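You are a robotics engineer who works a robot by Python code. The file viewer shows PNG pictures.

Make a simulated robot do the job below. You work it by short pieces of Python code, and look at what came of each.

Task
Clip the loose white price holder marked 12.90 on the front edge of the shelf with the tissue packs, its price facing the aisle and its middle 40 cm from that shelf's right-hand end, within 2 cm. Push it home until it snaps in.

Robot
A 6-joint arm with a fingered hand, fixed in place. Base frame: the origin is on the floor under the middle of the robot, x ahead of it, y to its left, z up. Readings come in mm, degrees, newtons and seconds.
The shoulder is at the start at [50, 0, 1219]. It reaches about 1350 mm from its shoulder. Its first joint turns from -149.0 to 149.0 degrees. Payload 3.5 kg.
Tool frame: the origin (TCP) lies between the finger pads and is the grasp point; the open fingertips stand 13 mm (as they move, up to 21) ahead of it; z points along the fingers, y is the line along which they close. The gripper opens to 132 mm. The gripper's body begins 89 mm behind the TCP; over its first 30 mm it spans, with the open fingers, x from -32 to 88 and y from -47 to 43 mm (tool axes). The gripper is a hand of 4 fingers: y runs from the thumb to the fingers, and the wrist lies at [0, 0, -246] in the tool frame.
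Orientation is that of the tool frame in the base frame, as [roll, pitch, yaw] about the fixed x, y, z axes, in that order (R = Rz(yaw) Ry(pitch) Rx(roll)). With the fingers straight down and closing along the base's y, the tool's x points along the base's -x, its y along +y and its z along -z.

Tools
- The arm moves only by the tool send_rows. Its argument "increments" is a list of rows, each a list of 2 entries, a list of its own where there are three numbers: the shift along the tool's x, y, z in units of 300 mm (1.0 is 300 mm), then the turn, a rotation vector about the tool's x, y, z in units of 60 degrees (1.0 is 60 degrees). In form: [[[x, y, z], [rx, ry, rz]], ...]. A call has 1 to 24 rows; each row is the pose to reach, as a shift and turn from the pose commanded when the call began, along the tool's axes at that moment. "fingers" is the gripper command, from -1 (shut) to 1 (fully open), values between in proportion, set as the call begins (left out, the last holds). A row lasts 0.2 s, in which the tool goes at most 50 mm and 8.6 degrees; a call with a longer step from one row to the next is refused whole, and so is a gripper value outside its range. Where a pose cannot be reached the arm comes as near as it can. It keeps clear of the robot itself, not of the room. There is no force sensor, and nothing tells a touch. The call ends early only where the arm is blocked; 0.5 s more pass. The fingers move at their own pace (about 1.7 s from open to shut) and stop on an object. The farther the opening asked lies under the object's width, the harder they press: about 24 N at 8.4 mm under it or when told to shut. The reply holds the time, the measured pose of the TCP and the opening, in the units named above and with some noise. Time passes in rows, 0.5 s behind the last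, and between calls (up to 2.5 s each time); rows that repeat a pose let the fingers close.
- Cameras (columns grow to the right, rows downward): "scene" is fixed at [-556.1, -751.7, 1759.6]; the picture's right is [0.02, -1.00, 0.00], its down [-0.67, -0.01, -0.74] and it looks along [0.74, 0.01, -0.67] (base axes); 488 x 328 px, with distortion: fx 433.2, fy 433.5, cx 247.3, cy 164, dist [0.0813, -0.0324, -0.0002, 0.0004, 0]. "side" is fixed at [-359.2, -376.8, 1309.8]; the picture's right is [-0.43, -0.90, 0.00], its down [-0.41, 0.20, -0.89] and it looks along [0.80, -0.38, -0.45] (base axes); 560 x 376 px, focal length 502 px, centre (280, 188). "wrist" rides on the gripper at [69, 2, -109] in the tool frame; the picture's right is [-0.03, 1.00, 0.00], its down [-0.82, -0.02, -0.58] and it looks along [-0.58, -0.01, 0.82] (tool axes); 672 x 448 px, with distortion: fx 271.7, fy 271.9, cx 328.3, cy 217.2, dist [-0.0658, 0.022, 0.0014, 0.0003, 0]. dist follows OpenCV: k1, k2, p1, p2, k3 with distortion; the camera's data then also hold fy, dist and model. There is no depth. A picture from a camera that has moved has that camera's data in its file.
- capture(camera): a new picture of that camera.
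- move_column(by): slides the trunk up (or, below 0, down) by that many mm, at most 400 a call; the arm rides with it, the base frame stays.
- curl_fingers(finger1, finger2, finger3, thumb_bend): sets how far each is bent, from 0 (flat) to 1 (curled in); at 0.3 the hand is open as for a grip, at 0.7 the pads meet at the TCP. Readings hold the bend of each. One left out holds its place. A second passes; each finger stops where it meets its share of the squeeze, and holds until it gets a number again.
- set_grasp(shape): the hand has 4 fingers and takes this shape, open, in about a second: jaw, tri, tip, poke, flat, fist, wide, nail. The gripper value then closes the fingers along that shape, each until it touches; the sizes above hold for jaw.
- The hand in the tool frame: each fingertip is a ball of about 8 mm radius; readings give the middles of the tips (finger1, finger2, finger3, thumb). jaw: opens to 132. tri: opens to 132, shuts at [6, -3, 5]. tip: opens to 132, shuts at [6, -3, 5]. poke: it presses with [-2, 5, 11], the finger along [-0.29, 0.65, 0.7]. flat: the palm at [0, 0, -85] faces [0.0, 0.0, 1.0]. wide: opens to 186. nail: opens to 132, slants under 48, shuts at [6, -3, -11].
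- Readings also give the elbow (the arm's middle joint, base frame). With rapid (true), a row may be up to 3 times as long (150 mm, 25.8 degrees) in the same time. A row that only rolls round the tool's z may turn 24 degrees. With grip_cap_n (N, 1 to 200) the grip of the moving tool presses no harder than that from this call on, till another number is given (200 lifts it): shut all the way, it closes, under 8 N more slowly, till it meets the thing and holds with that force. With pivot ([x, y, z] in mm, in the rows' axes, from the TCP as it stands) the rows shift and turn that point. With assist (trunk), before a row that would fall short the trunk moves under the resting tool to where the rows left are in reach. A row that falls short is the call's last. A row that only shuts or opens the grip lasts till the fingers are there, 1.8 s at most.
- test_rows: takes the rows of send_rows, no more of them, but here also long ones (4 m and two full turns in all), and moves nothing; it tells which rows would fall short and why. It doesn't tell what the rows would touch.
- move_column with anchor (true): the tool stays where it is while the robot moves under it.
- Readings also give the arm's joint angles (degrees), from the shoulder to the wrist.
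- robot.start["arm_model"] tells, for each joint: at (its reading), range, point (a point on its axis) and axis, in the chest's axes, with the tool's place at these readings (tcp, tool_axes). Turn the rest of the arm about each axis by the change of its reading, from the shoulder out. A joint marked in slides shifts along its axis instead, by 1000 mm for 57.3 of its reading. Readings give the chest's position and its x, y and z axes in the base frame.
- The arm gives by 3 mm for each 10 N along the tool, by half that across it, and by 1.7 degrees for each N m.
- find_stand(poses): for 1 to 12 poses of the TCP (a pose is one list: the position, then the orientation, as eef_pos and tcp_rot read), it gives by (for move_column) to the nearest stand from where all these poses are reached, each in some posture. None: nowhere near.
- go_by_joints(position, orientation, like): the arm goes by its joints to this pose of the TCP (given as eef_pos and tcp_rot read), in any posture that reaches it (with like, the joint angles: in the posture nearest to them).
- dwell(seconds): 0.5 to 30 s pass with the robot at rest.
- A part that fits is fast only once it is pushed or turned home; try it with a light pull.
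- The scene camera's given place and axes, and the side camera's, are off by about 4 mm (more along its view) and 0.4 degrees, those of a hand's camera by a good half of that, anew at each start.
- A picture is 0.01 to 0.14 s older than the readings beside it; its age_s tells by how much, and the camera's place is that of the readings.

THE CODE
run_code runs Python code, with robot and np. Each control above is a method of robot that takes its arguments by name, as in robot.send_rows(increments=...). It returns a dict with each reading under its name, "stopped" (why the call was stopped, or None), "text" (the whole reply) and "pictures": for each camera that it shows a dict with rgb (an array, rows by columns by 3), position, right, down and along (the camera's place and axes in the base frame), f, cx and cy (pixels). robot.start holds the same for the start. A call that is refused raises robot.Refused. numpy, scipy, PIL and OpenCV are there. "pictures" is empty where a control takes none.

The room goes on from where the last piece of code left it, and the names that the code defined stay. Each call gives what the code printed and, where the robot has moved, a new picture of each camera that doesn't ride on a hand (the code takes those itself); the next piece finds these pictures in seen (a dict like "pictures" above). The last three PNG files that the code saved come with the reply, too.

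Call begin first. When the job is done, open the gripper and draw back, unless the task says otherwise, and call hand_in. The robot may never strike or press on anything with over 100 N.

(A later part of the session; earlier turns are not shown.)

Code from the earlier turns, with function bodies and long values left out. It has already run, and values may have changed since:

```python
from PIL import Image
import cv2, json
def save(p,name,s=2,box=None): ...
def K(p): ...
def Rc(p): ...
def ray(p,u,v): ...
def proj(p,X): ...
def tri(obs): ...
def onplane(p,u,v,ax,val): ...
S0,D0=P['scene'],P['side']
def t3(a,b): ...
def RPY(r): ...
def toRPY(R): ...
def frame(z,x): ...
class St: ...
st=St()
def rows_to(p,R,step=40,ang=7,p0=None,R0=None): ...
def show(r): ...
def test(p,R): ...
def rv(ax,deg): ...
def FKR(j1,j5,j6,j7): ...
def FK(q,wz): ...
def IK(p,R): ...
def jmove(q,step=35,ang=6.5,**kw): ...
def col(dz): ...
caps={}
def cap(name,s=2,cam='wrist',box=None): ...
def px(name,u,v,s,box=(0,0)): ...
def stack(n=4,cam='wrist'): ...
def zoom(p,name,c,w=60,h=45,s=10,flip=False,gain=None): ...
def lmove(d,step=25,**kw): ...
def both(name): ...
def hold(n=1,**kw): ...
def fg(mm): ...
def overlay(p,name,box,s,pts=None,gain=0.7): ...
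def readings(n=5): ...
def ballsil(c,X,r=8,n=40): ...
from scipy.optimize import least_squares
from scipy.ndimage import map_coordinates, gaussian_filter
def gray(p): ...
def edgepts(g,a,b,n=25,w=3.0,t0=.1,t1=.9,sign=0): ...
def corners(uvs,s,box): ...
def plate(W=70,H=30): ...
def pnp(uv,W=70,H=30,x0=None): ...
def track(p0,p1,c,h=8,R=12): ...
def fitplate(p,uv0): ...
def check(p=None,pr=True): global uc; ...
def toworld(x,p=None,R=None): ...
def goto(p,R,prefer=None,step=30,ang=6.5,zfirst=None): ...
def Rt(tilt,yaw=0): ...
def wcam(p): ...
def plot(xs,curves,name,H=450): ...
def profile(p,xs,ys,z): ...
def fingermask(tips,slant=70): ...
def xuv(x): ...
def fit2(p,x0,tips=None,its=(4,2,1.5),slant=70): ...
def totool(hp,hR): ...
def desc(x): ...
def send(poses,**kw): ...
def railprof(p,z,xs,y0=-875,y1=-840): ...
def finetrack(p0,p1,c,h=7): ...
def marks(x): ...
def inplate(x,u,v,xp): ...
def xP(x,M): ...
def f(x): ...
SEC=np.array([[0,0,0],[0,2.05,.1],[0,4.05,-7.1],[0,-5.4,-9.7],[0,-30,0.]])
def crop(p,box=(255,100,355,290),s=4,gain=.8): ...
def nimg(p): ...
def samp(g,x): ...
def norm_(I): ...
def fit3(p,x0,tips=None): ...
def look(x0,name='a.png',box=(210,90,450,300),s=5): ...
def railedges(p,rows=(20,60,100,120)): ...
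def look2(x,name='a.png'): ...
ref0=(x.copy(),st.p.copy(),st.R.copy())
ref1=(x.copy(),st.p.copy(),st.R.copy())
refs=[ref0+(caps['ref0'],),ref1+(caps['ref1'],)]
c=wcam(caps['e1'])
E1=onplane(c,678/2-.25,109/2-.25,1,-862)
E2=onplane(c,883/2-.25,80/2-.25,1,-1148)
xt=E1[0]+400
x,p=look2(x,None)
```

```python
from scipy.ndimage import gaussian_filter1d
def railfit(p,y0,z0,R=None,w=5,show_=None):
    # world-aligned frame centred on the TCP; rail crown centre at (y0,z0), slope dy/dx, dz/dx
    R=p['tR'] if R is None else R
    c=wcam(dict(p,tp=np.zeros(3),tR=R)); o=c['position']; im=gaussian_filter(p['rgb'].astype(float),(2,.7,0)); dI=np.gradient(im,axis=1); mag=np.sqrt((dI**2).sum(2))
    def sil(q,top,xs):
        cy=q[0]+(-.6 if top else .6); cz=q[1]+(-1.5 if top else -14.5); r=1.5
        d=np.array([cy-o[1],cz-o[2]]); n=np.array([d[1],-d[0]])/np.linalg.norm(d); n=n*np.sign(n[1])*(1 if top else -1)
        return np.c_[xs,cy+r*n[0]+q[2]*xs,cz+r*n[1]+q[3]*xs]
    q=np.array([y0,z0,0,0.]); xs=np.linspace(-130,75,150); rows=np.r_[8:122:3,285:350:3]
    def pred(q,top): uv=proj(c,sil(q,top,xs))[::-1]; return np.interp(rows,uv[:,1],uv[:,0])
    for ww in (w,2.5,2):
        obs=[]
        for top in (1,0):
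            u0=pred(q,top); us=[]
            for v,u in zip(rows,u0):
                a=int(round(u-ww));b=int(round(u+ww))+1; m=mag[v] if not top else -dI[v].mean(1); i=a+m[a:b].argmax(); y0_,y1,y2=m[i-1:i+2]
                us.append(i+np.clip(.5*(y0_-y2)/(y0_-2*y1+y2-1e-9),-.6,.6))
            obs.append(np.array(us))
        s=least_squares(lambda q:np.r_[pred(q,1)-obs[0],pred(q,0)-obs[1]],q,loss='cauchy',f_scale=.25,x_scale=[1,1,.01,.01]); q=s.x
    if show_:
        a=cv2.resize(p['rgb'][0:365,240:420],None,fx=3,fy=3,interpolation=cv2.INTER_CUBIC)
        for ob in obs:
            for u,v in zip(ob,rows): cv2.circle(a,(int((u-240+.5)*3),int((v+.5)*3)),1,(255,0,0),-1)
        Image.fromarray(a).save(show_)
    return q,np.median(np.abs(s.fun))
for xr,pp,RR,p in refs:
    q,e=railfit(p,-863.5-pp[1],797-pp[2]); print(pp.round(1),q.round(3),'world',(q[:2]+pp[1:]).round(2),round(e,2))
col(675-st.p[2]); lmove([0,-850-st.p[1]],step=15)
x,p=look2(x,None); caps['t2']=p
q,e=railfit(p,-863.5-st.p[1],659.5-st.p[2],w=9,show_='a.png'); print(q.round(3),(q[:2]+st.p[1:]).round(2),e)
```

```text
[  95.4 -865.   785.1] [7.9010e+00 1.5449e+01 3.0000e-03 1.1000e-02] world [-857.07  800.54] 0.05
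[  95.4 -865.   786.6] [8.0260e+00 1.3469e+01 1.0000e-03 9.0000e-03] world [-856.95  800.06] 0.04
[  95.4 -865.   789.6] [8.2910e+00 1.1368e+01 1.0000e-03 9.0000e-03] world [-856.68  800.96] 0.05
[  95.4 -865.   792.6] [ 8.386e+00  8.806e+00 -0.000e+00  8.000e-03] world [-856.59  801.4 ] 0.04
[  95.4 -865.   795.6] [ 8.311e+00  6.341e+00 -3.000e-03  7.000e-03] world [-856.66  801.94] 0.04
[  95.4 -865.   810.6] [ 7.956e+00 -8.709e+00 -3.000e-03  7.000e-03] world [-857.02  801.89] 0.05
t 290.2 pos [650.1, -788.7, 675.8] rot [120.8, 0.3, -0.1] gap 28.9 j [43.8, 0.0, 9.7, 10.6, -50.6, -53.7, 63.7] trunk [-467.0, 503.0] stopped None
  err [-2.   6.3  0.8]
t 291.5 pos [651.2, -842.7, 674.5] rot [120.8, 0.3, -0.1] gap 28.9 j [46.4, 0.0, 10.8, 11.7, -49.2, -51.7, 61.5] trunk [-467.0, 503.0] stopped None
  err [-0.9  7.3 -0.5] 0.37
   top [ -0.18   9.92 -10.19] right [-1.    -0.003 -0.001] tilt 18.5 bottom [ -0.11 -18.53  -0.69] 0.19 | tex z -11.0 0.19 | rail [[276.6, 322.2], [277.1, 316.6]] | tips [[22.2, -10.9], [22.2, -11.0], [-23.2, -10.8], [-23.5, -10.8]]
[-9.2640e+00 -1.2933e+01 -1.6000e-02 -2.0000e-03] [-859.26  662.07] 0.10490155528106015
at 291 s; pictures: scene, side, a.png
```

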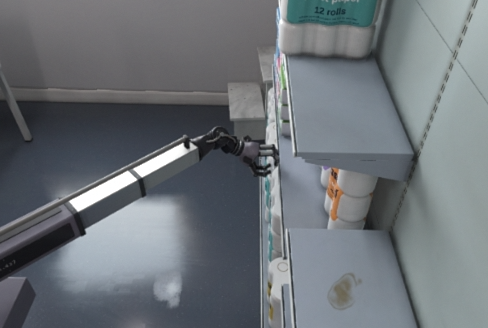

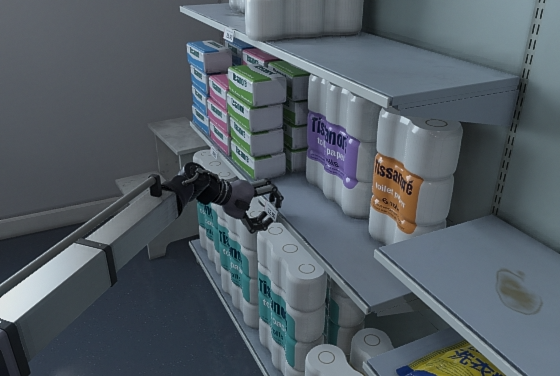

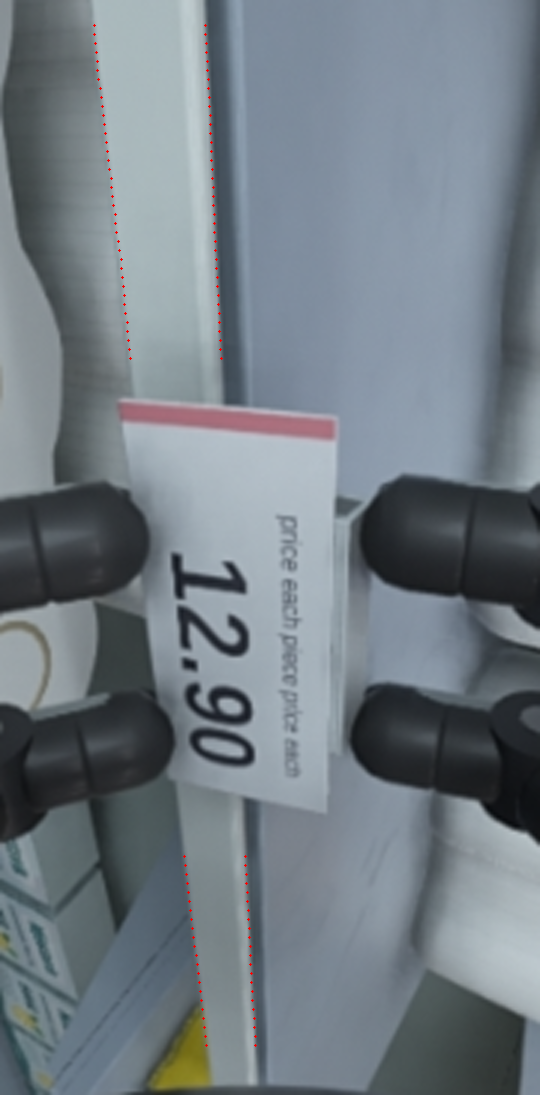

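```python
import inspect
RH=17.0
def railfit(p,y0,z0,R=None,w=5,show_=None):
    R=p['tR'] if R is None else R
    c=wcam(dict(p,tp=np.zeros(3),tR=R)); o=c['position']; im=gaussian_filter(p['rgb'].astype(float),(2,.7,0)); dI=np.gradient(im,axis=1); mag=np.sqrt((dI**2).sum(2))
    def sil(q,top,xs):
        cy=q[0]+(-.6 if top else .6); cz=q[1]+(-1.5 if top else -RH+1.5); r=1.5
        d=np.array([cy-o[1],cz-o[2]]); n=np.array([d[1],-d[0]])/np.linalg.norm(d); n=n*np.sign(n[1])*(1 if top else -1)
        return np.c_[xs,cy+r*n[0]+q[2]*xs,cz+r*n[1]+q[3]*xs]
    q=np.array([y0,z0,0,0.]); xs=np.linspace(-130,75,150); rows=np.r_[8:122:3,285:350:3]
    def pred(q,top): uv=proj(c,sil(q,top,xs))[::-1]; return np.interp(rows,uv[:,1],uv[:,0])
    for ww in (w,2.5,2):
        obs=[]
        for top in (1,0):
            u0=pred(q,top); us=[]
            for v,u in zip(rows,u0):
                a=int(round(u-ww));b=int(round(u+ww))+1; m=mag[v] if not top else -dI[v].mean(1); i=a+m[a:b].argmax(); y0_,y1,y2=m[i-1:i+2]
                us.append(i+np.clip(.5*(y0_-y2)/(y0_-2*y1+y2-1e-9),-.6,.6))
            obs.append(np.array(us))
        s=least_squares(lambda q:np.r_[pred(q,1)-obs[0],pred(q,0)-obs[1]],q,loss='cauchy',f_scale=.25,x_scale=[1,1,.01,.01]); q=s.x
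    if show_:
        a=cv2.resize(p['rgb'][0:365,240:420],None,fx=3,fy=3,interpolation=cv2.INTER_CUBIC)
        for ob in obs:
            for u,v in zip(ob,rows): cv2.circle(a,(int((u-240+.5)*3),int((v+.5)*3)),1,(255,0,0),-1)
        Image.fromarray(a).save(show_)
    return q,np.median(np.abs(s.fun))
np.set_printoptions(suppress=True)
def section(x,R): return (xP(x,SEC)@R.T)[:,1:]
for xr,pp,RR,pr in refs:
    q,e=railfit(pr,-863.5-pp[1],797-pp[2]); print(pp.round(1),q.round(3),'world',(q[:2]+pp[1:]).round(2),'rail rel. front-top',(q[:2]-section(xr,RR)[1]).round(2))
q,e=railfit(p,-863.5-st.p[1],659.5-st.p[2]); print(q.round(3),(q[:2]+st.p[1:]).round(2),e)
qt1,e=railfit(caps['t1'],-864.5-caps['t1']['tp'][1],659-caps['t1']['tp'][2]); print('t1',qt1.round(3),(qt1[:2]+caps['t1']['tp'][1:]).round(2),e)
print(section(x,st.R).round(1))
```

```text
[  95.4 -865.   785.1] [ 3.026 13.068  0.003  0.011] world [-861.95  798.16] rail rel. front-top [-0.88 -3.03]
[  95.4 -865.   786.6] [ 3.172 10.98   0.001  0.009] world [-861.8   797.58] rail rel. front-top [-0.17 -5.22]
[  95.4 -865.   789.6] [3.473 8.773 0.001 0.009] world [-861.5   798.37] rail rel. front-top [ 0.12 -7.5 ]
[  95.4 -865.   792.6] [ 3.583  6.071 -0.     0.009] world [-861.39  798.67] rail rel. front-top [  0.24 -10.19]
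[  95.4 -865.   795.6] [ 3.527  3.481 -0.003  0.007] world [-861.45  799.08] rail rel. front-top [  0.16 -12.77]
[  95.4 -865.   810.6] [  3.32  -12.275  -0.004   0.006] world [-861.66  798.32] rail rel. front-top [ -0.04 -28.52]
[-14.919 -16.783  -0.019  -0.004] [-864.92  658.22] 0.12399490045626749
t1 [-73.149 -34.838   0.108   0.07 ] [-868.12  655.16] 0.09920734584565594
[[  3.6  13.8]
 [  3.3  15.8]
 [ -4.2  16.2]
 [ -4.7   6.4]
 [ 10.1 -15.5]]
at 291 s; pictures: none, as the robot has not moved
```

```python
lmove([0,-17],step=10)
x,p=look2(x,None); caps['t3']=p
q,e=railfit(p,-864.9-st.p[1],658.3-st.p[2],show_='a.png'); print(q.round(3),(q[:2]+st.p[1:]).round(2),e)
qa=q; za=st.p[2]
col(-17)
x,p=look2(x,'b.png'); caps['t4']=p
q,e=railfit(p,q[0],q[1]+17,show_='c.png'); print(q.round(3),(q[:2]+st.p[1:]).round(2),e)
```

```text
t 292.3 pos [651.0, -860.0, 676.5] rot [120.7, 0.4, 0.0] gap 28.9 j [47.2, 0.0, 11.2, 12.0, -48.9, -51.1, 60.9] trunk [-467.0, 503.0] stopped None
  err [-1.1  7.   1.5] 0.5
   top [ -0.16   9.94 -10.26] right [-1.    -0.002 -0.   ] tilt 18.5 bottom [ -0.11 -18.51  -0.74] 0.14 | tex z -11.1 0.2 | rail [[333.9, 377.0], [339.2, 382.2]] | tips [[22.2, -10.9], [22.2, -11.0], [-23.2, -10.8], [-23.5, -10.8]]
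[  3.877 -15.883  -0.002   0.008] [-863.12  659.12] 0.04352271007145703
t 293.1 pos [650.7, -859.2, 660.2] rot [120.6, 0.4, 0.1] gap 28.8 j [47.1, 0.0, 11.1, 12.0, -49.0, -51.1, 61.0] trunk [-450.0, 520.0] stopped None
  err [-1.4  7.8  2.2]
   top [-0.14 10.81 -9.67] right [-1.     0.002 -0.001] tilt 16.2 bottom [ -0.2 -18.   -1.3] 0.18 | tex z -10.8 0.19 | rail [[280.4, 321.6], [286.5, 323.1]] | tips [[20.6, -13.4], [21.1, -12.3], [-22.0, -11.3], [-21.5, -11.9]]
[ 1.565 -0.846 -0.014  0.001] [-865.43  657.15] 0.07105822433297249
at 293 s; pictures: scene, side, a.png, b.png, c.png
```

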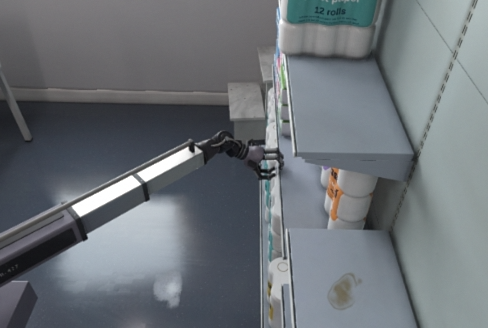

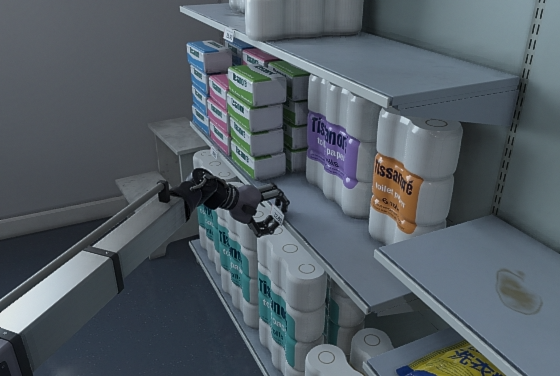

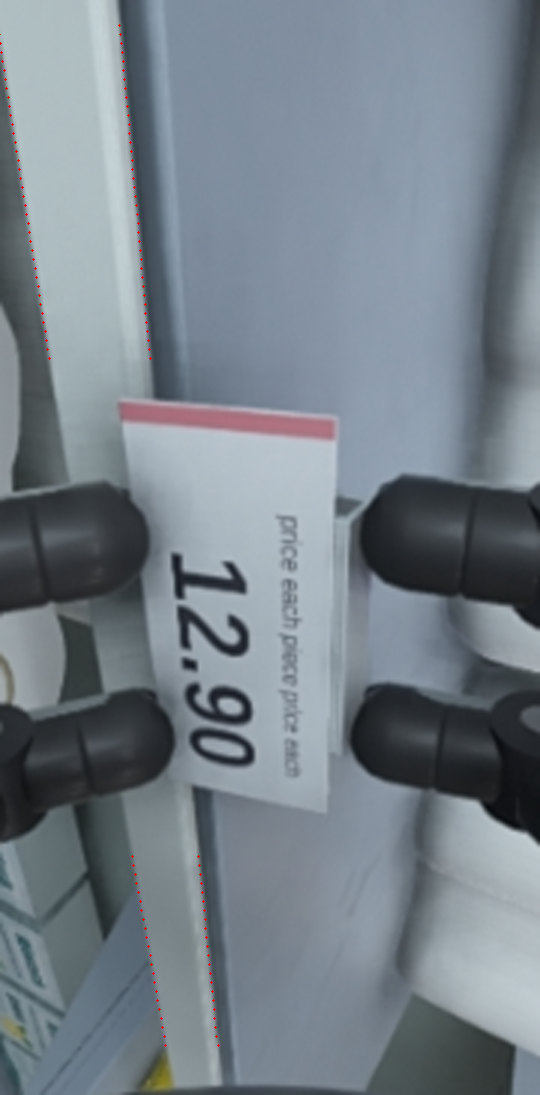

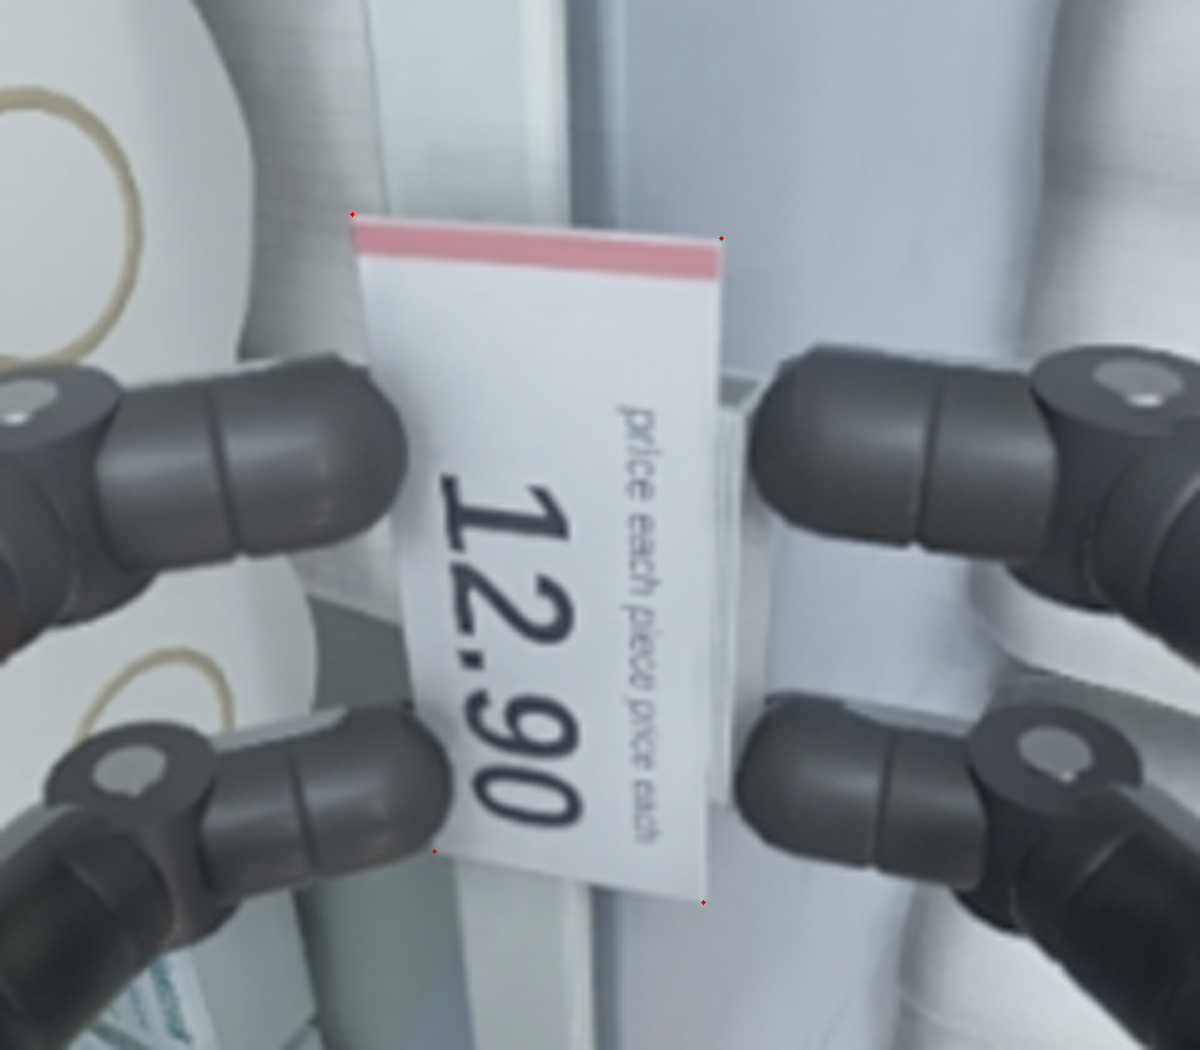

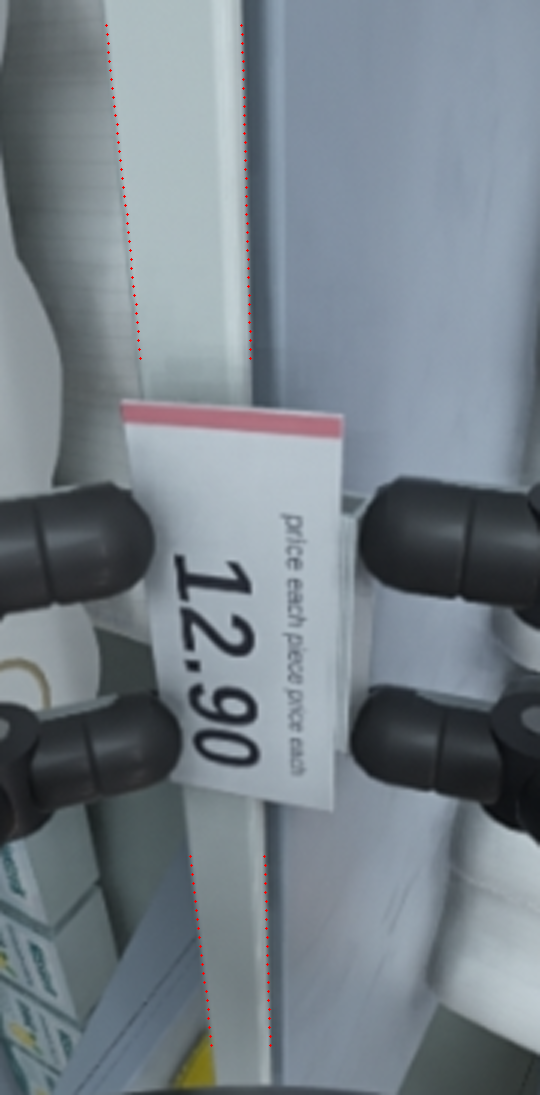

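```python
def railfit2(p,y0,z0,rows_b,sl=(-.002,.008)):
    R=p['tR']; c=wcam(dict(p,tp=np.zeros(3),tR=R)); o=c['position']; im=gaussian_filter(p['rgb'].astype(float),(1.5,.6,0)); dI=np.gradient(im,axis=1).mean(2)
    def sil(q,top,xs):
        cy=q[0]+(-.6 if top else .6); cz=q[1]+(-1.5 if top else -RH+1.5); r=1.5
        d=np.array([cy-o[1],cz-o[2]]); n=np.array([d[1],-d[0]])/np.linalg.norm(d); n=n*np.sign(n[1])*(1 if top else -1)
        return np.c_[xs,cy+r*n[0]+sl[0]*xs,cz+r*n[1]+sl[1]*xs]
    q=np.array([y0,z0]); xs=np.linspace(-130,75,150); rows=rows_b
    def pred(q,top): uv=proj(c,sil(q,top,xs))[::-1]; return np.interp(rows,uv[:,1],uv[:,0])
    for ww in (4,2):
        obs=[];con=[]
        for top in (1,0):
            us=[]
            for v,u in zip(rows,pred(q,top)):
                a=int(round(u-ww));b=int(round(u+ww))+1; m=dI[v]*(-1 if top else 1); i=a+m[a:b].argmax(); y0_,y1,y2=m[i-1:i+2]; us.append(i+np.clip(.5*(y0_-y2)/(y0_-2*y1+y2-1e-9),-.6,.6)); con.append(y1)
            obs.append(np.array(us))
        q=least_squares(lambda q:np.r_[pred(q,1)-obs[0],pred(q,0)-obs[1]],q,loss='cauchy',f_scale=.25).x
    return q.round(2),np.round(np.median(np.reshape(con,(2,-1)),1),1)
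for nm,pr,g in [('ref4',refs[4][3],(3.5,3.5)),('ref5',refs[5][3],(3.3,-12.3)),('t3',caps['t3'],(3.9,-15.9)),('t4',caps['t4'],(3.5,0.5))]:
    print(nm,[railfit2(pr,*g,np.arange(a,b)) for a,b in ((8,40),(40,80),(80,120),(275,300),(300,325),(325,350))])
```

```text
ref4 [(array([3.6, 3.5]), array([30.9, 39.5])), (array([3.68, 3.55]), array([33.8, 44.4])), (array([3.1 , 3.22]), array([33.6, 37.7])), (array([2.81, 2.98]), array([28.7, 23.7])), (array([3.88, 3.78]), array([32.1, 23.5])), (array([3.92, 3.79]), array([35.3, 25.7]))]
ref5 [(array([  3.25, -12.36]), array([37.2, 33. ])), (array([  3.04, -12.51]), array([36. , 24.7])), (array([  3.32, -12.29]), array([35.1, 37.2])), (array([  2.94, -12.55]), array([33.3, 16.2])), (array([  3.52, -12.07]), array([32.5, 19.2])), (array([  4.17, -11.53]), array([30.1, 29.2]))]
t3 [(array([  3.99, -15.76]), array([38.8, 35.9])), (array([  3.99, -15.75]), array([40.1, 32.4])), (array([  3.69, -16.02]), array([36.4, 29.1])), (array([  4.52, -15.32]), array([32.7, 14.7])), (array([  3.5 , -16.26]), array([28.6, 11.6])), (array([  4.32, -15.5 ]), array([29.3, 13.3]))]
t4 [(array([ 1.86, -0.61]), array([37.7, 16.6])), (array([ 0.86, -1.26]), array([33.8, 12.8])), (array([ 0.17, -1.73]), array([34.8,  9.9])), (array([3.28, 0.26]), array([31.4, 19.1])), (array([ 2.9 , -0.02]), array([24.9, 13.7])), (array([ 2.51, -0.28]), array([26.3, 11.4]))]
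at 293 s; pictures: none, as the robot has not moved
```

```python
xb=x.copy(); qz=0.3
for dz in (-5,-2,-2,-2):
    col(dz); qz-=dz; x,p=look2(x); print('   rail',railfit2(p,3.2,qz,np.arange(275,305)),railfit2(p,3.2,qz,np.arange(8,30)))
    if np.abs(x[:3]-xb[:3])[1]>0.7: break
```

```text
t 293.8 pos [651.1, -858.5, 653.6] rot [120.9, 0.3, 0.0] gap 28.8 j [47.2, 0.0, 11.1, 12.0, -48.8, -51.1, 60.8] trunk [-445.0, 525.0] stopped None
  err [-1.   8.5  0.6]
   top [ -0.    10.53 -10.09] right [-1.     0.005  0.002] tilt 16.7 bottom [ -0.13 -18.2   -1.49] 0.22 | tex z -10.8 0.2 | rail [[291.7, 334.2], [296.4, 334.6]] | tips [[20.6, -13.4], [21.1, -12.3], [-22.0, -11.3], [-23.1, -10.7]]
   rail (array([3.01, 5.18]), array([29.6, 18.5])) (array([1.09, 4.09]), array([37.1, 17.2]))
t 294.4 pos [648.7, -859.9, 651.1] rot [120.7, 0.3, 0.0] gap 28.3 j [47.2, 0.0, 11.1, 12.0, -48.8, -51.1, 60.9] trunk [-443.0, 527.0] stopped None
  err [-3.4  7.1  0.1]
   top [ -0.03  10.32 -10.39] right [-1.     0.003  0.004] tilt 17.4 bottom [ -0.09 -18.31  -1.44] 0.15 | tex z -11.2 0.2 | rail [[296.1, 339.4], [300.0, 339.2]] | tips [[20.6, -13.4], [21.1, -12.3], [-22.0, -10.3], [-23.1, -10.7]]
   rail (array([3.08, 7.29]), array([33.2, 20.7])) (array([1.23, 6.18]), array([36.6, 16.7]))
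t 295.1 pos [650.0, -859.6, 650.5] rot [120.7, 0.2, -0.1] gap 28.3 j [47.2, 0.0, 11.1, 12.0, -48.9, -51.1, 60.9] trunk [-441.0, 529.0] stopped None
  err [-2.1  7.4  1.5]
   top [ -0.01  10.2  -10.44] right [-1.     0.004  0.003] tilt 17.7 bottom [ -0.1  -18.39  -1.33] 0.15 | tex z -11.2 0.19 | rail [[299.2, 343.0], [302.8, 342.5]] | tips [[20.6, -13.4], [21.1, -12.3], [-22.0, -10.3], [-23.1, -10.7]]
   rail (array([3.12, 8.66]), array([26. , 18.9])) (array([1.16, 7.53]), array([33.4, 16.4]))
t 295.9 pos [650.8, -859.2, 649.3] rot [120.8, 0.3, -0.1] gap 28.2 j [47.1, 0.0, 11.1, 12.0, -48.9, -51.1, 60.9] trunk [-439.0, 531.0] stopped None
  err [-1.3  7.8  2.3]
   top [  0.02  10.8  -10.1 ] right [-1.     0.006  0.001] tilt 16.7 bottom [ -0.14 -17.92  -1.45] 0.14 | tex z -11.0 0.19 | rail [[303.0, 347.5], [306.4, 346.3]] | tips [[20.6, -13.4], [22.5, -11.8], [-21.1, -12.3], [-22.2, -10.9]]
   rail (array([ 2.71, 10.1 ]), array([29.6, 19.8])) (array([1.7 , 9.51]), array([36.4, 20.7]))
at 296 s; pictures: scene, side, a.png
```

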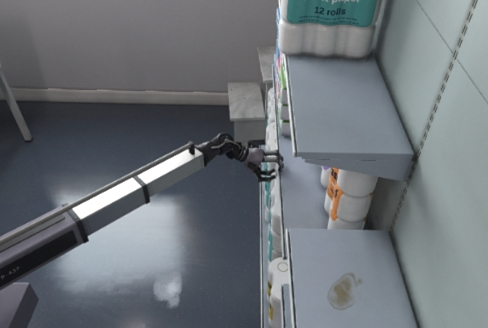

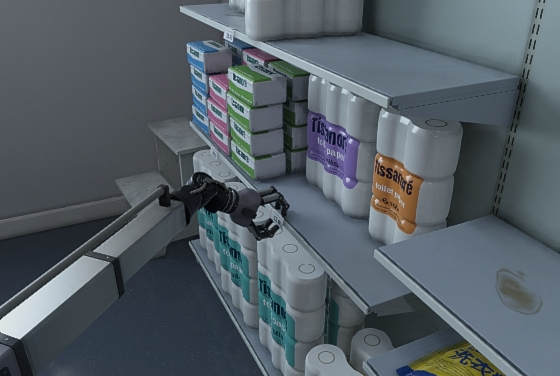

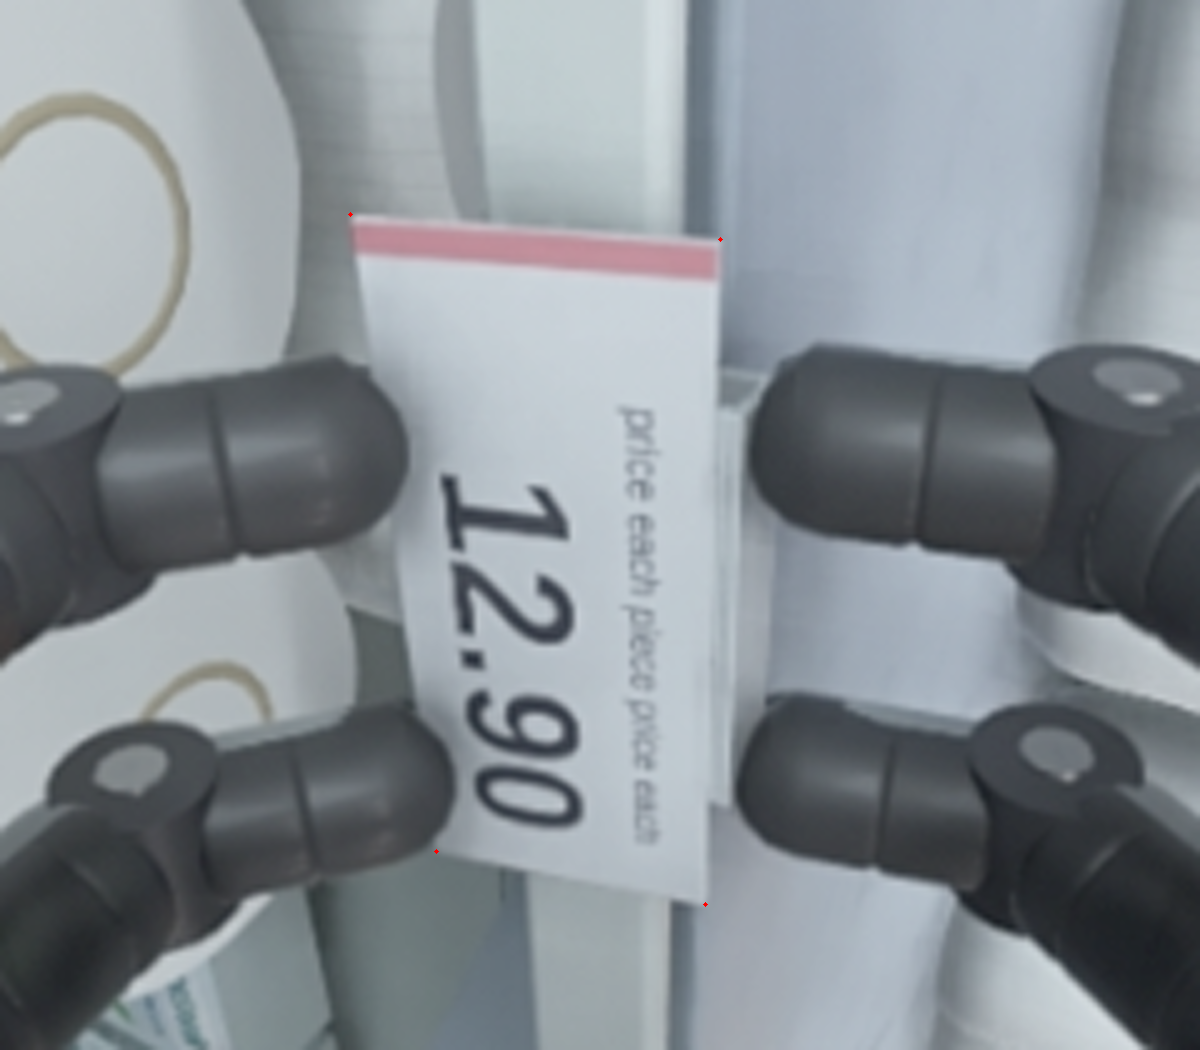

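```python
col(-1.5); qz=11; x,p=look2(x); print('   rail',railfit2(p,3.2,qz,np.arange(275,305)),railfit2(p,3.2,qz,np.arange(8,30)))
a=crop(p,(335,125,385,185),12,1.3); b=crop(caps['ref1'],(335,125,385,185),12,1.0); Image.fromarray(np.hstack([a,b])).save('b.png')
```

```text
t 296.4 pos [650.0, -858.7, 647.2] rot [120.8, 0.3, -0.1] gap 28.3 j [47.1, 0.0, 11.1, 12.0, -49.0, -51.1, 61.0] trunk [-437.0, 533.0] stopped None
  err [-2.1  8.3  1.7]
   top [ -0.    11.04 -10.1 ] right [-1.     0.008  0.   ] tilt 16.9 bottom [ -0.23 -17.67  -1.39] 0.11 | tex z -11.1 0.19 | rail [[304.8, 350.2], [308.9, 349.0]] | tips [[21.6, -12.1], [21.6, -10.6], [-21.1, -12.3], [-22.2, -10.9]]
   rail (array([ 2.53, 11.14]), array([29.4, 19.7])) (array([ 1.57, 10.57]), array([36.5, 21.3]))
at 296 s; pictures: scene, side, a.png, b.png
```

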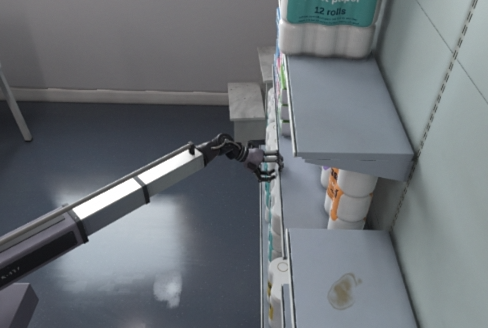

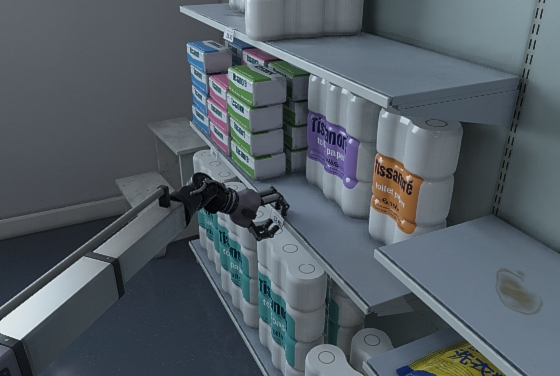

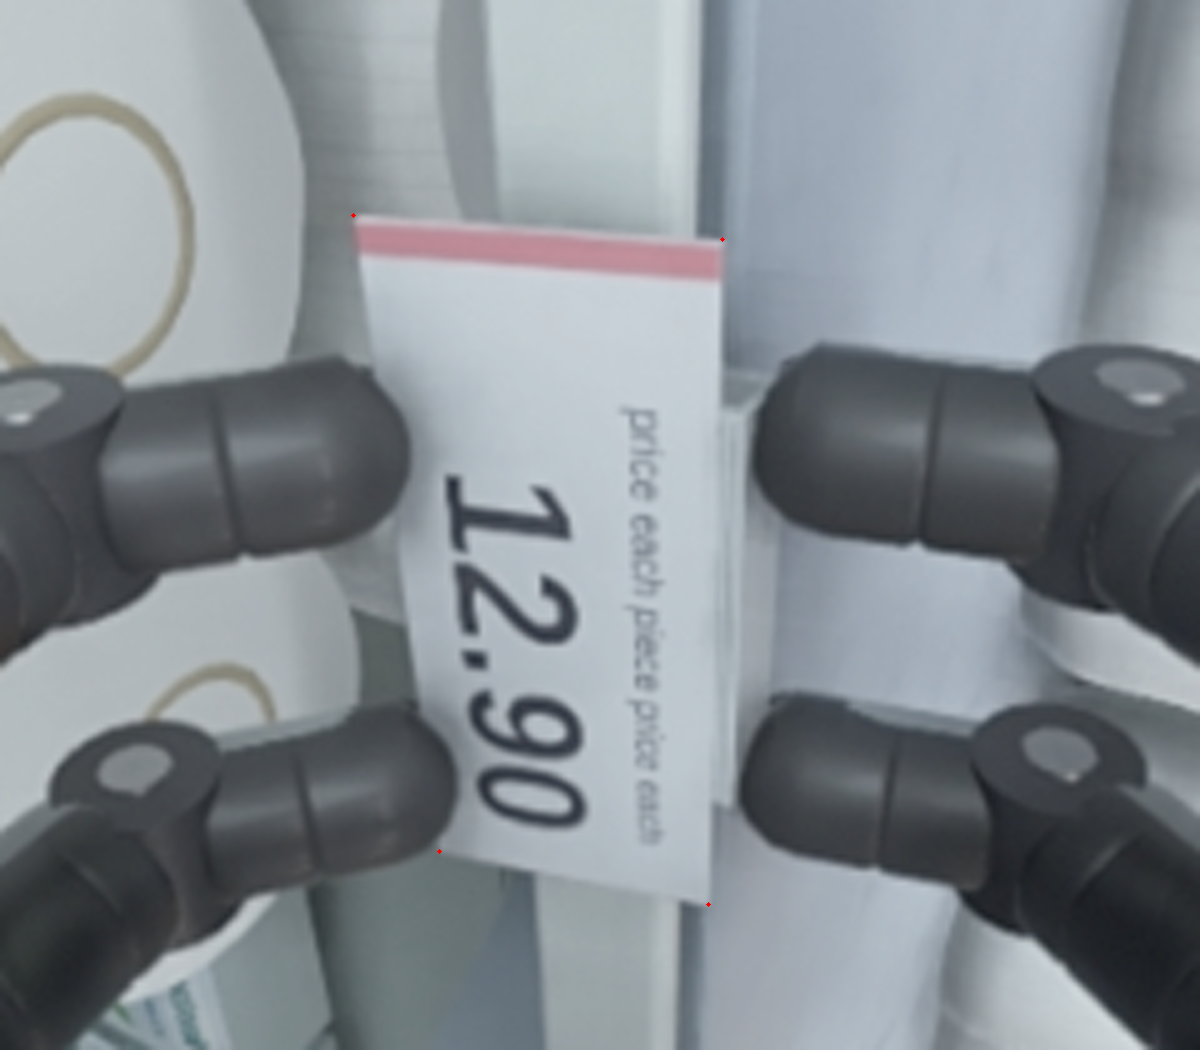

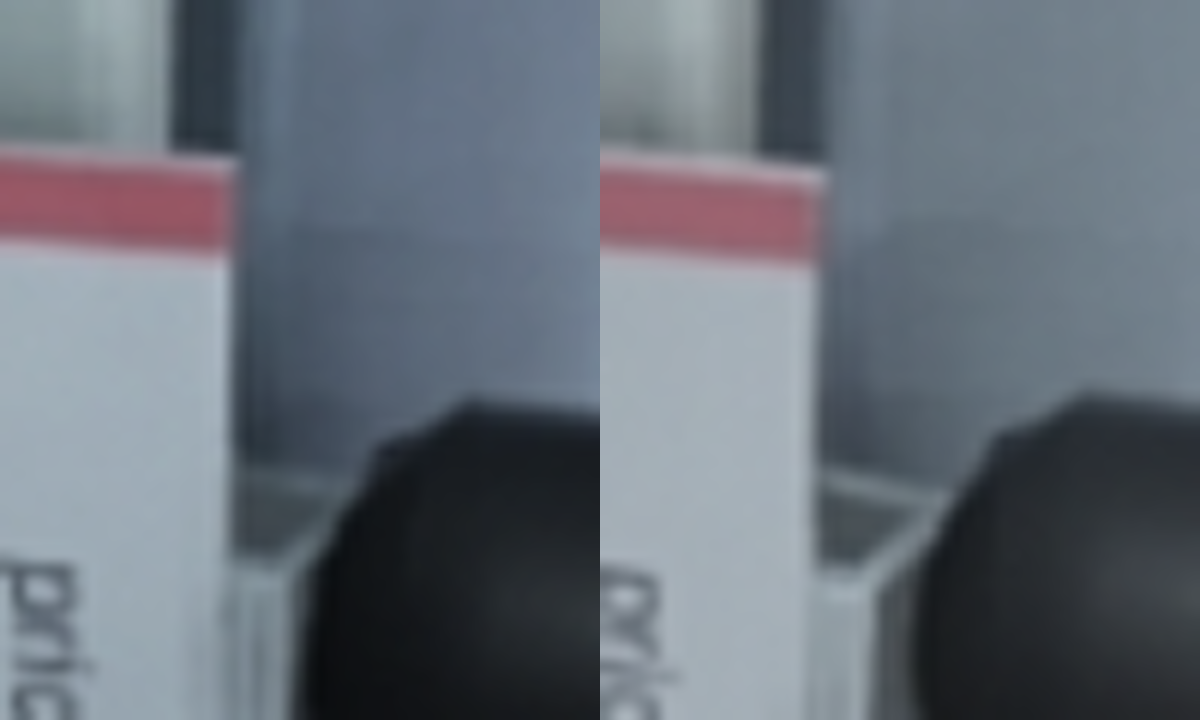

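```python
def depth(x,p):
    u=xuv(x)[3][0]; return round(railedges(p,(120,))[0][1]-u,1)
print(depth(x,p))
for dz in (-2,-2,-2):
    col(dz); x,p=look2(x); print('   D',depth(x,p))
    if x[1]>12.6: break
```

```text
-5.1
t 296.9 pos [650.1, -858.9, 646.1] rot [120.6, 0.3, 0.0] gap 28.2 j [47.1, 0.0, 11.1, 12.0, -49.0, -51.1, 61.0] trunk [-435.0, 535.0] stopped None
  err [-2.   8.1  2.6]
   top [  0.07  11.38 -10.24] right [-1.     0.008  0.001] tilt 16.5 bottom [ -0.14 -17.37  -1.7 ] 0.15 | tex z -11.1 0.19 | rail [[310.0, 356.0], [313.2, 354.0]] | tips [[21.6, -12.1], [21.6, -10.6], [-21.1, -12.3], [-22.2, -10.9]]
   D -1.1
t 297.4 pos [650.7, -858.8, 643.3] rot [120.5, 0.4, 0.0] gap 28.2 j [47.1, 0.0, 11.1, 12.0, -49.2, -51.0, 61.1] trunk [-433.0, 537.0] stopped None
  err [-1.4  8.2  1.8]
   top [  0.05  11.73 -10.15] right [-1.     0.008 -0.001] tilt 16.3 bottom [ -0.19 -17.07  -1.75] 0.18 | tex z -11.0 0.19 | rail [[315.9, 362.6], [318.3, 359.9]] | tips [[21.7, -10.8], [21.6, -10.6], [-21.1, -12.3], [-22.3, -12.6]]
   D 4.0
t 298.0 pos [650.7, -858.7, 643.0] rot [120.7, 0.2, 0.1] gap 28.3 j [47.1, 0.0, 11.1, 12.0, -48.9, -51.0, 61.0] trunk [-431.0, 539.0] stopped None
  err [-1.4  8.3  3.5]
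   top [  0.14  11.94 -10.25] right [-1.     0.012 -0.003] tilt 16.4 bottom [ -0.24 -16.83  -1.77] 0.21 | tex z -11.1 0.19 | rail [[316.5, 363.2], [318.9, 360.6]] | tips [[22.8, -12.1], [23.2, -10.5], [-19.5, -11.3], [-21.1, -12.0]]
   D 4.5
at 298 s; pictures: scene, side, a.png
```

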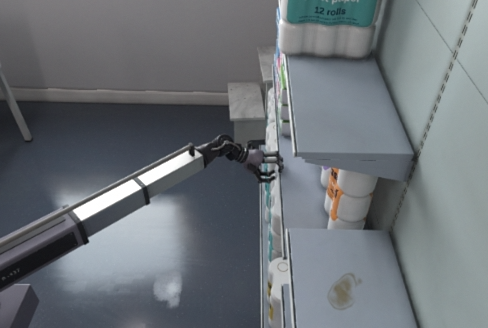

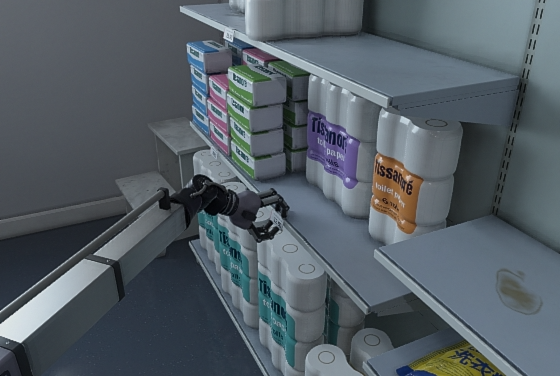

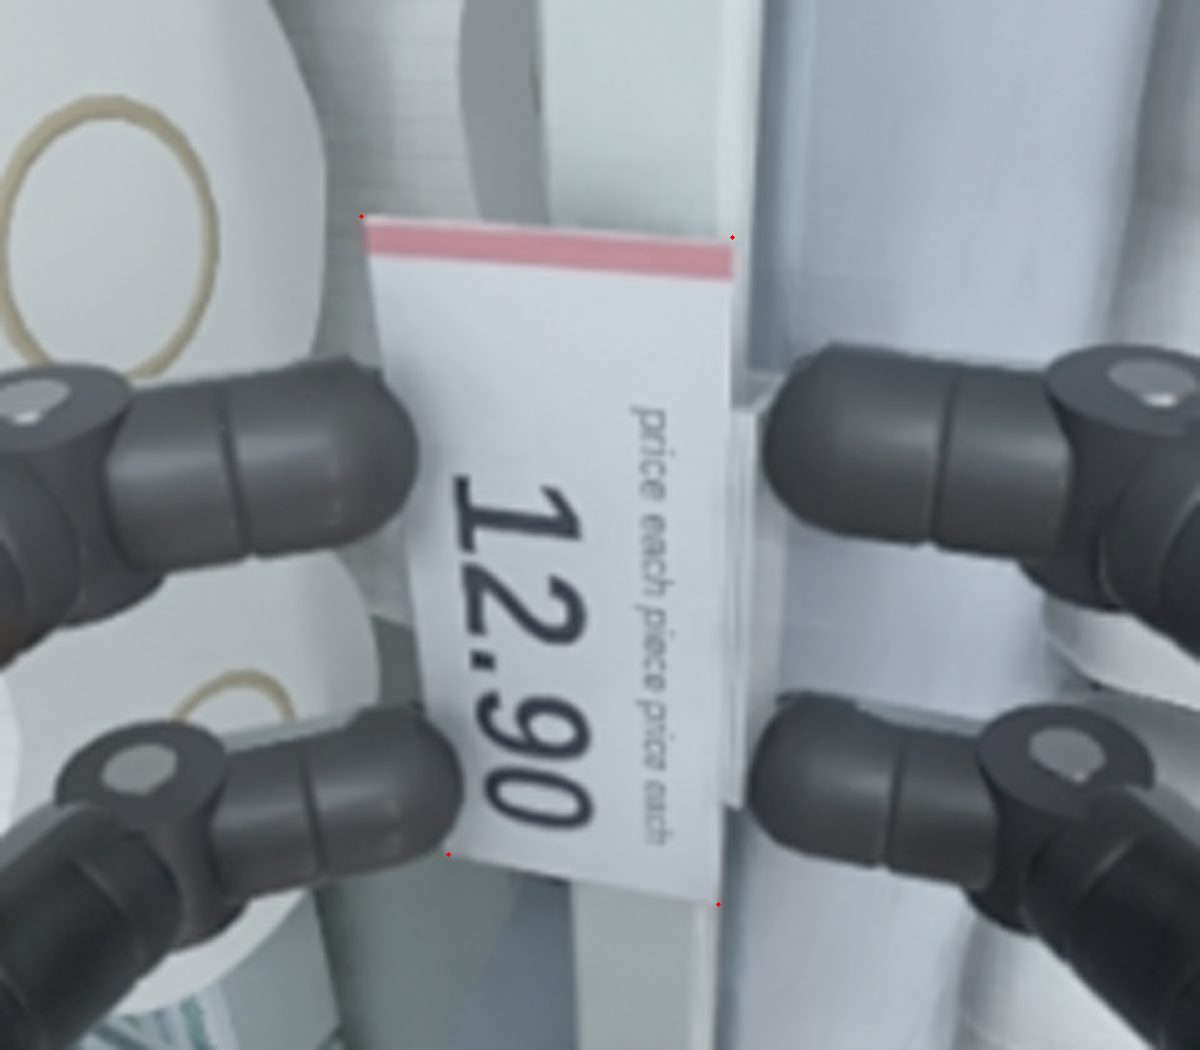

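```python
col(1.5)
hold(5,fingers=fg(47))
st.last=robot.dwell(seconds=1.5)
x,p=look2(x); print('D',depth(x,p)); caps['s1']=p
hp,hR=toworld(x); print(hp.round(1),np.degrees(np.arcsin(hR[2,2])))
print(railfit2(p,3,16,np.arange(275,305)),st.p)
```

```text
t 298.4 pos [650.7, -858.8, 643.0] rot [120.7, 0.1, -0.1] gap 28.7 j [47.1, 0.0, 11.1, 12.0, -49.0, -51.0, 61.0] trunk [-433.0, 537.0] stopped None
  err [-1.4  8.2  2. ]
gap 48.5 bend [0.59, 0.59, 0.6, 0.42] tips [[18.5, 31.9, -11.1], [-18.6, 31.8, -11.9], [-17.7, -31.1, -10.0], [17.7, -32.0, -10.9]] None
   top [ -0.16  12.34 -12.81] right [-1.    -0.001  0.004] tilt 18.3 bottom [ -0.08 -16.15  -3.39] 0.14 | tex z -13.9 0.18 | rail [[318.7, 366.8], [320.9, 363.7]] | tips [[31.9, -11.1], [31.8, -11.9], [-31.1, -10.0], [-32.0, -10.9]]
D 4.5
[ 651.9 -862.4  658.2] 12.692745813903882
(array([ 3.41, 17.44]), array([28.5, 20.2])) [ 652.07161596 -867.          641.        ]
at 302 s; pictures: scene, side, a.png
```

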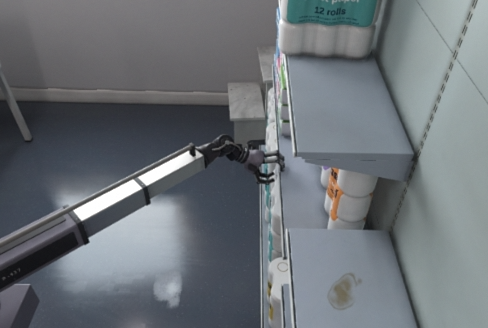

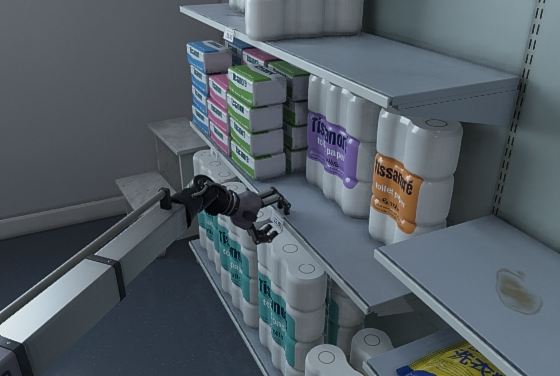

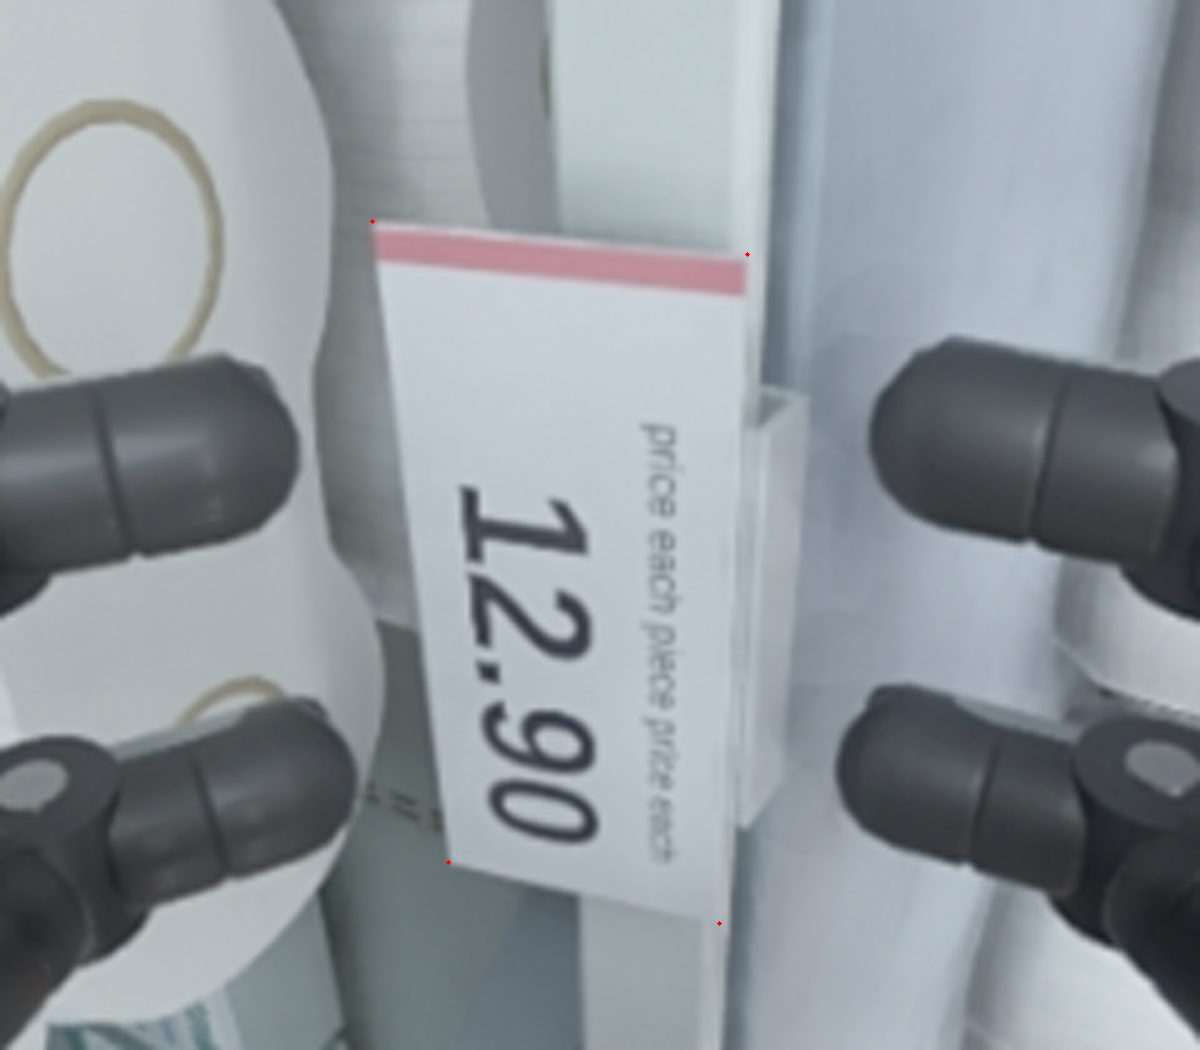

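```python
lmove([0,70],step=20); col(30)
robot.set_grasp(shape='jaw'); r=hold(8,fingers=fg(60),grip_cap_n=200); st.last=r=robot.dwell(seconds=2); print(r['fingertips'])
T=np.mean(r['fingertips'][:2],0); off=st.R@np.array([0,T[1],T[2]]); print(off)
pp=np.array([652.5,-863.5,669.6+7])-off; print(pp)
col(pp[2]-st.p[2]); lmove(pp-st.p,step=15)
x,p=look2(totool(hp,hR)); print('D',depth(x,p)); print(toworld(x)[0].round(1))
```

```text
t 303.1 pos [649.1, -789.1, 639.7] rot [120.7, 0.2, 0.0] gap 48.5 j [43.9, 0.0, 9.7, 10.5, -50.4, -53.6, 63.5] trunk [-433.0, 537.0] stopped None
  err [-3.   7.9 -1.3] 0.36
t 303.9 pos [649.4, -790.3, 671.8] rot [120.9, 0.3, 0.0] gap 48.5 j [43.9, 0.0, 9.7, 10.6, -50.2, -53.6, 63.4] trunk [-463.0, 507.0] stopped None
  err [-2.7  6.7  0.8]
gap 59.2 bend [0.52, 0.52, 0.52, 0.52] tips [[17.6, 38.0, 4.8], [-18.9, 38.4, 4.8], [-17.7, -37.8, 4.3], [18.3, -38.6, 5.4]] None
[[17.6, 38.0, 4.8], [-18.9, 38.4, 4.8], [-17.7, -37.8, 4.3], [18.3, -38.6, 5.4]]
[ -0.00160265 -23.7863011   30.27361686]
[ 652.50160265 -839.7136989   646.32638314]
t 311.0 pos [648.9, -789.9, 647.1] rot [121.0, 0.3, 0.0] gap 59.2 j [43.9, 0.0, 9.7, 10.6, -50.3, -53.6, 63.5] trunk [-438.0, 532.0] stopped None
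  err [-3.2  7.1  0.8]
t 312.1 pos [649.2, -832.2, 646.8] rot [121.0, 0.3, 0.0] gap 59.2 j [46.0, 0.0, 10.6, 11.4, -49.4, -52.0, 61.9] trunk [-438.0, 532.0] stopped None
  err [-3.3  7.5  0.5] 0.3
   top [ 0.22 22.14 12.56] right [-1.    -0.006  0.027] tilt 16.5 bottom [ 0.61 -6.62 21.07] 0.21 | tex z 12.6 0.18 | rail [[341.9, 380.9], [323.1, 376.2]] | tips [[38.0, 4.8], [38.4, 4.8], [-37.8, 4.3], [-38.6, 5.4]]
D -0.5
[ 652.7 -861.9  658.8]
at 312 s; pictures: scene, side, a.png
```

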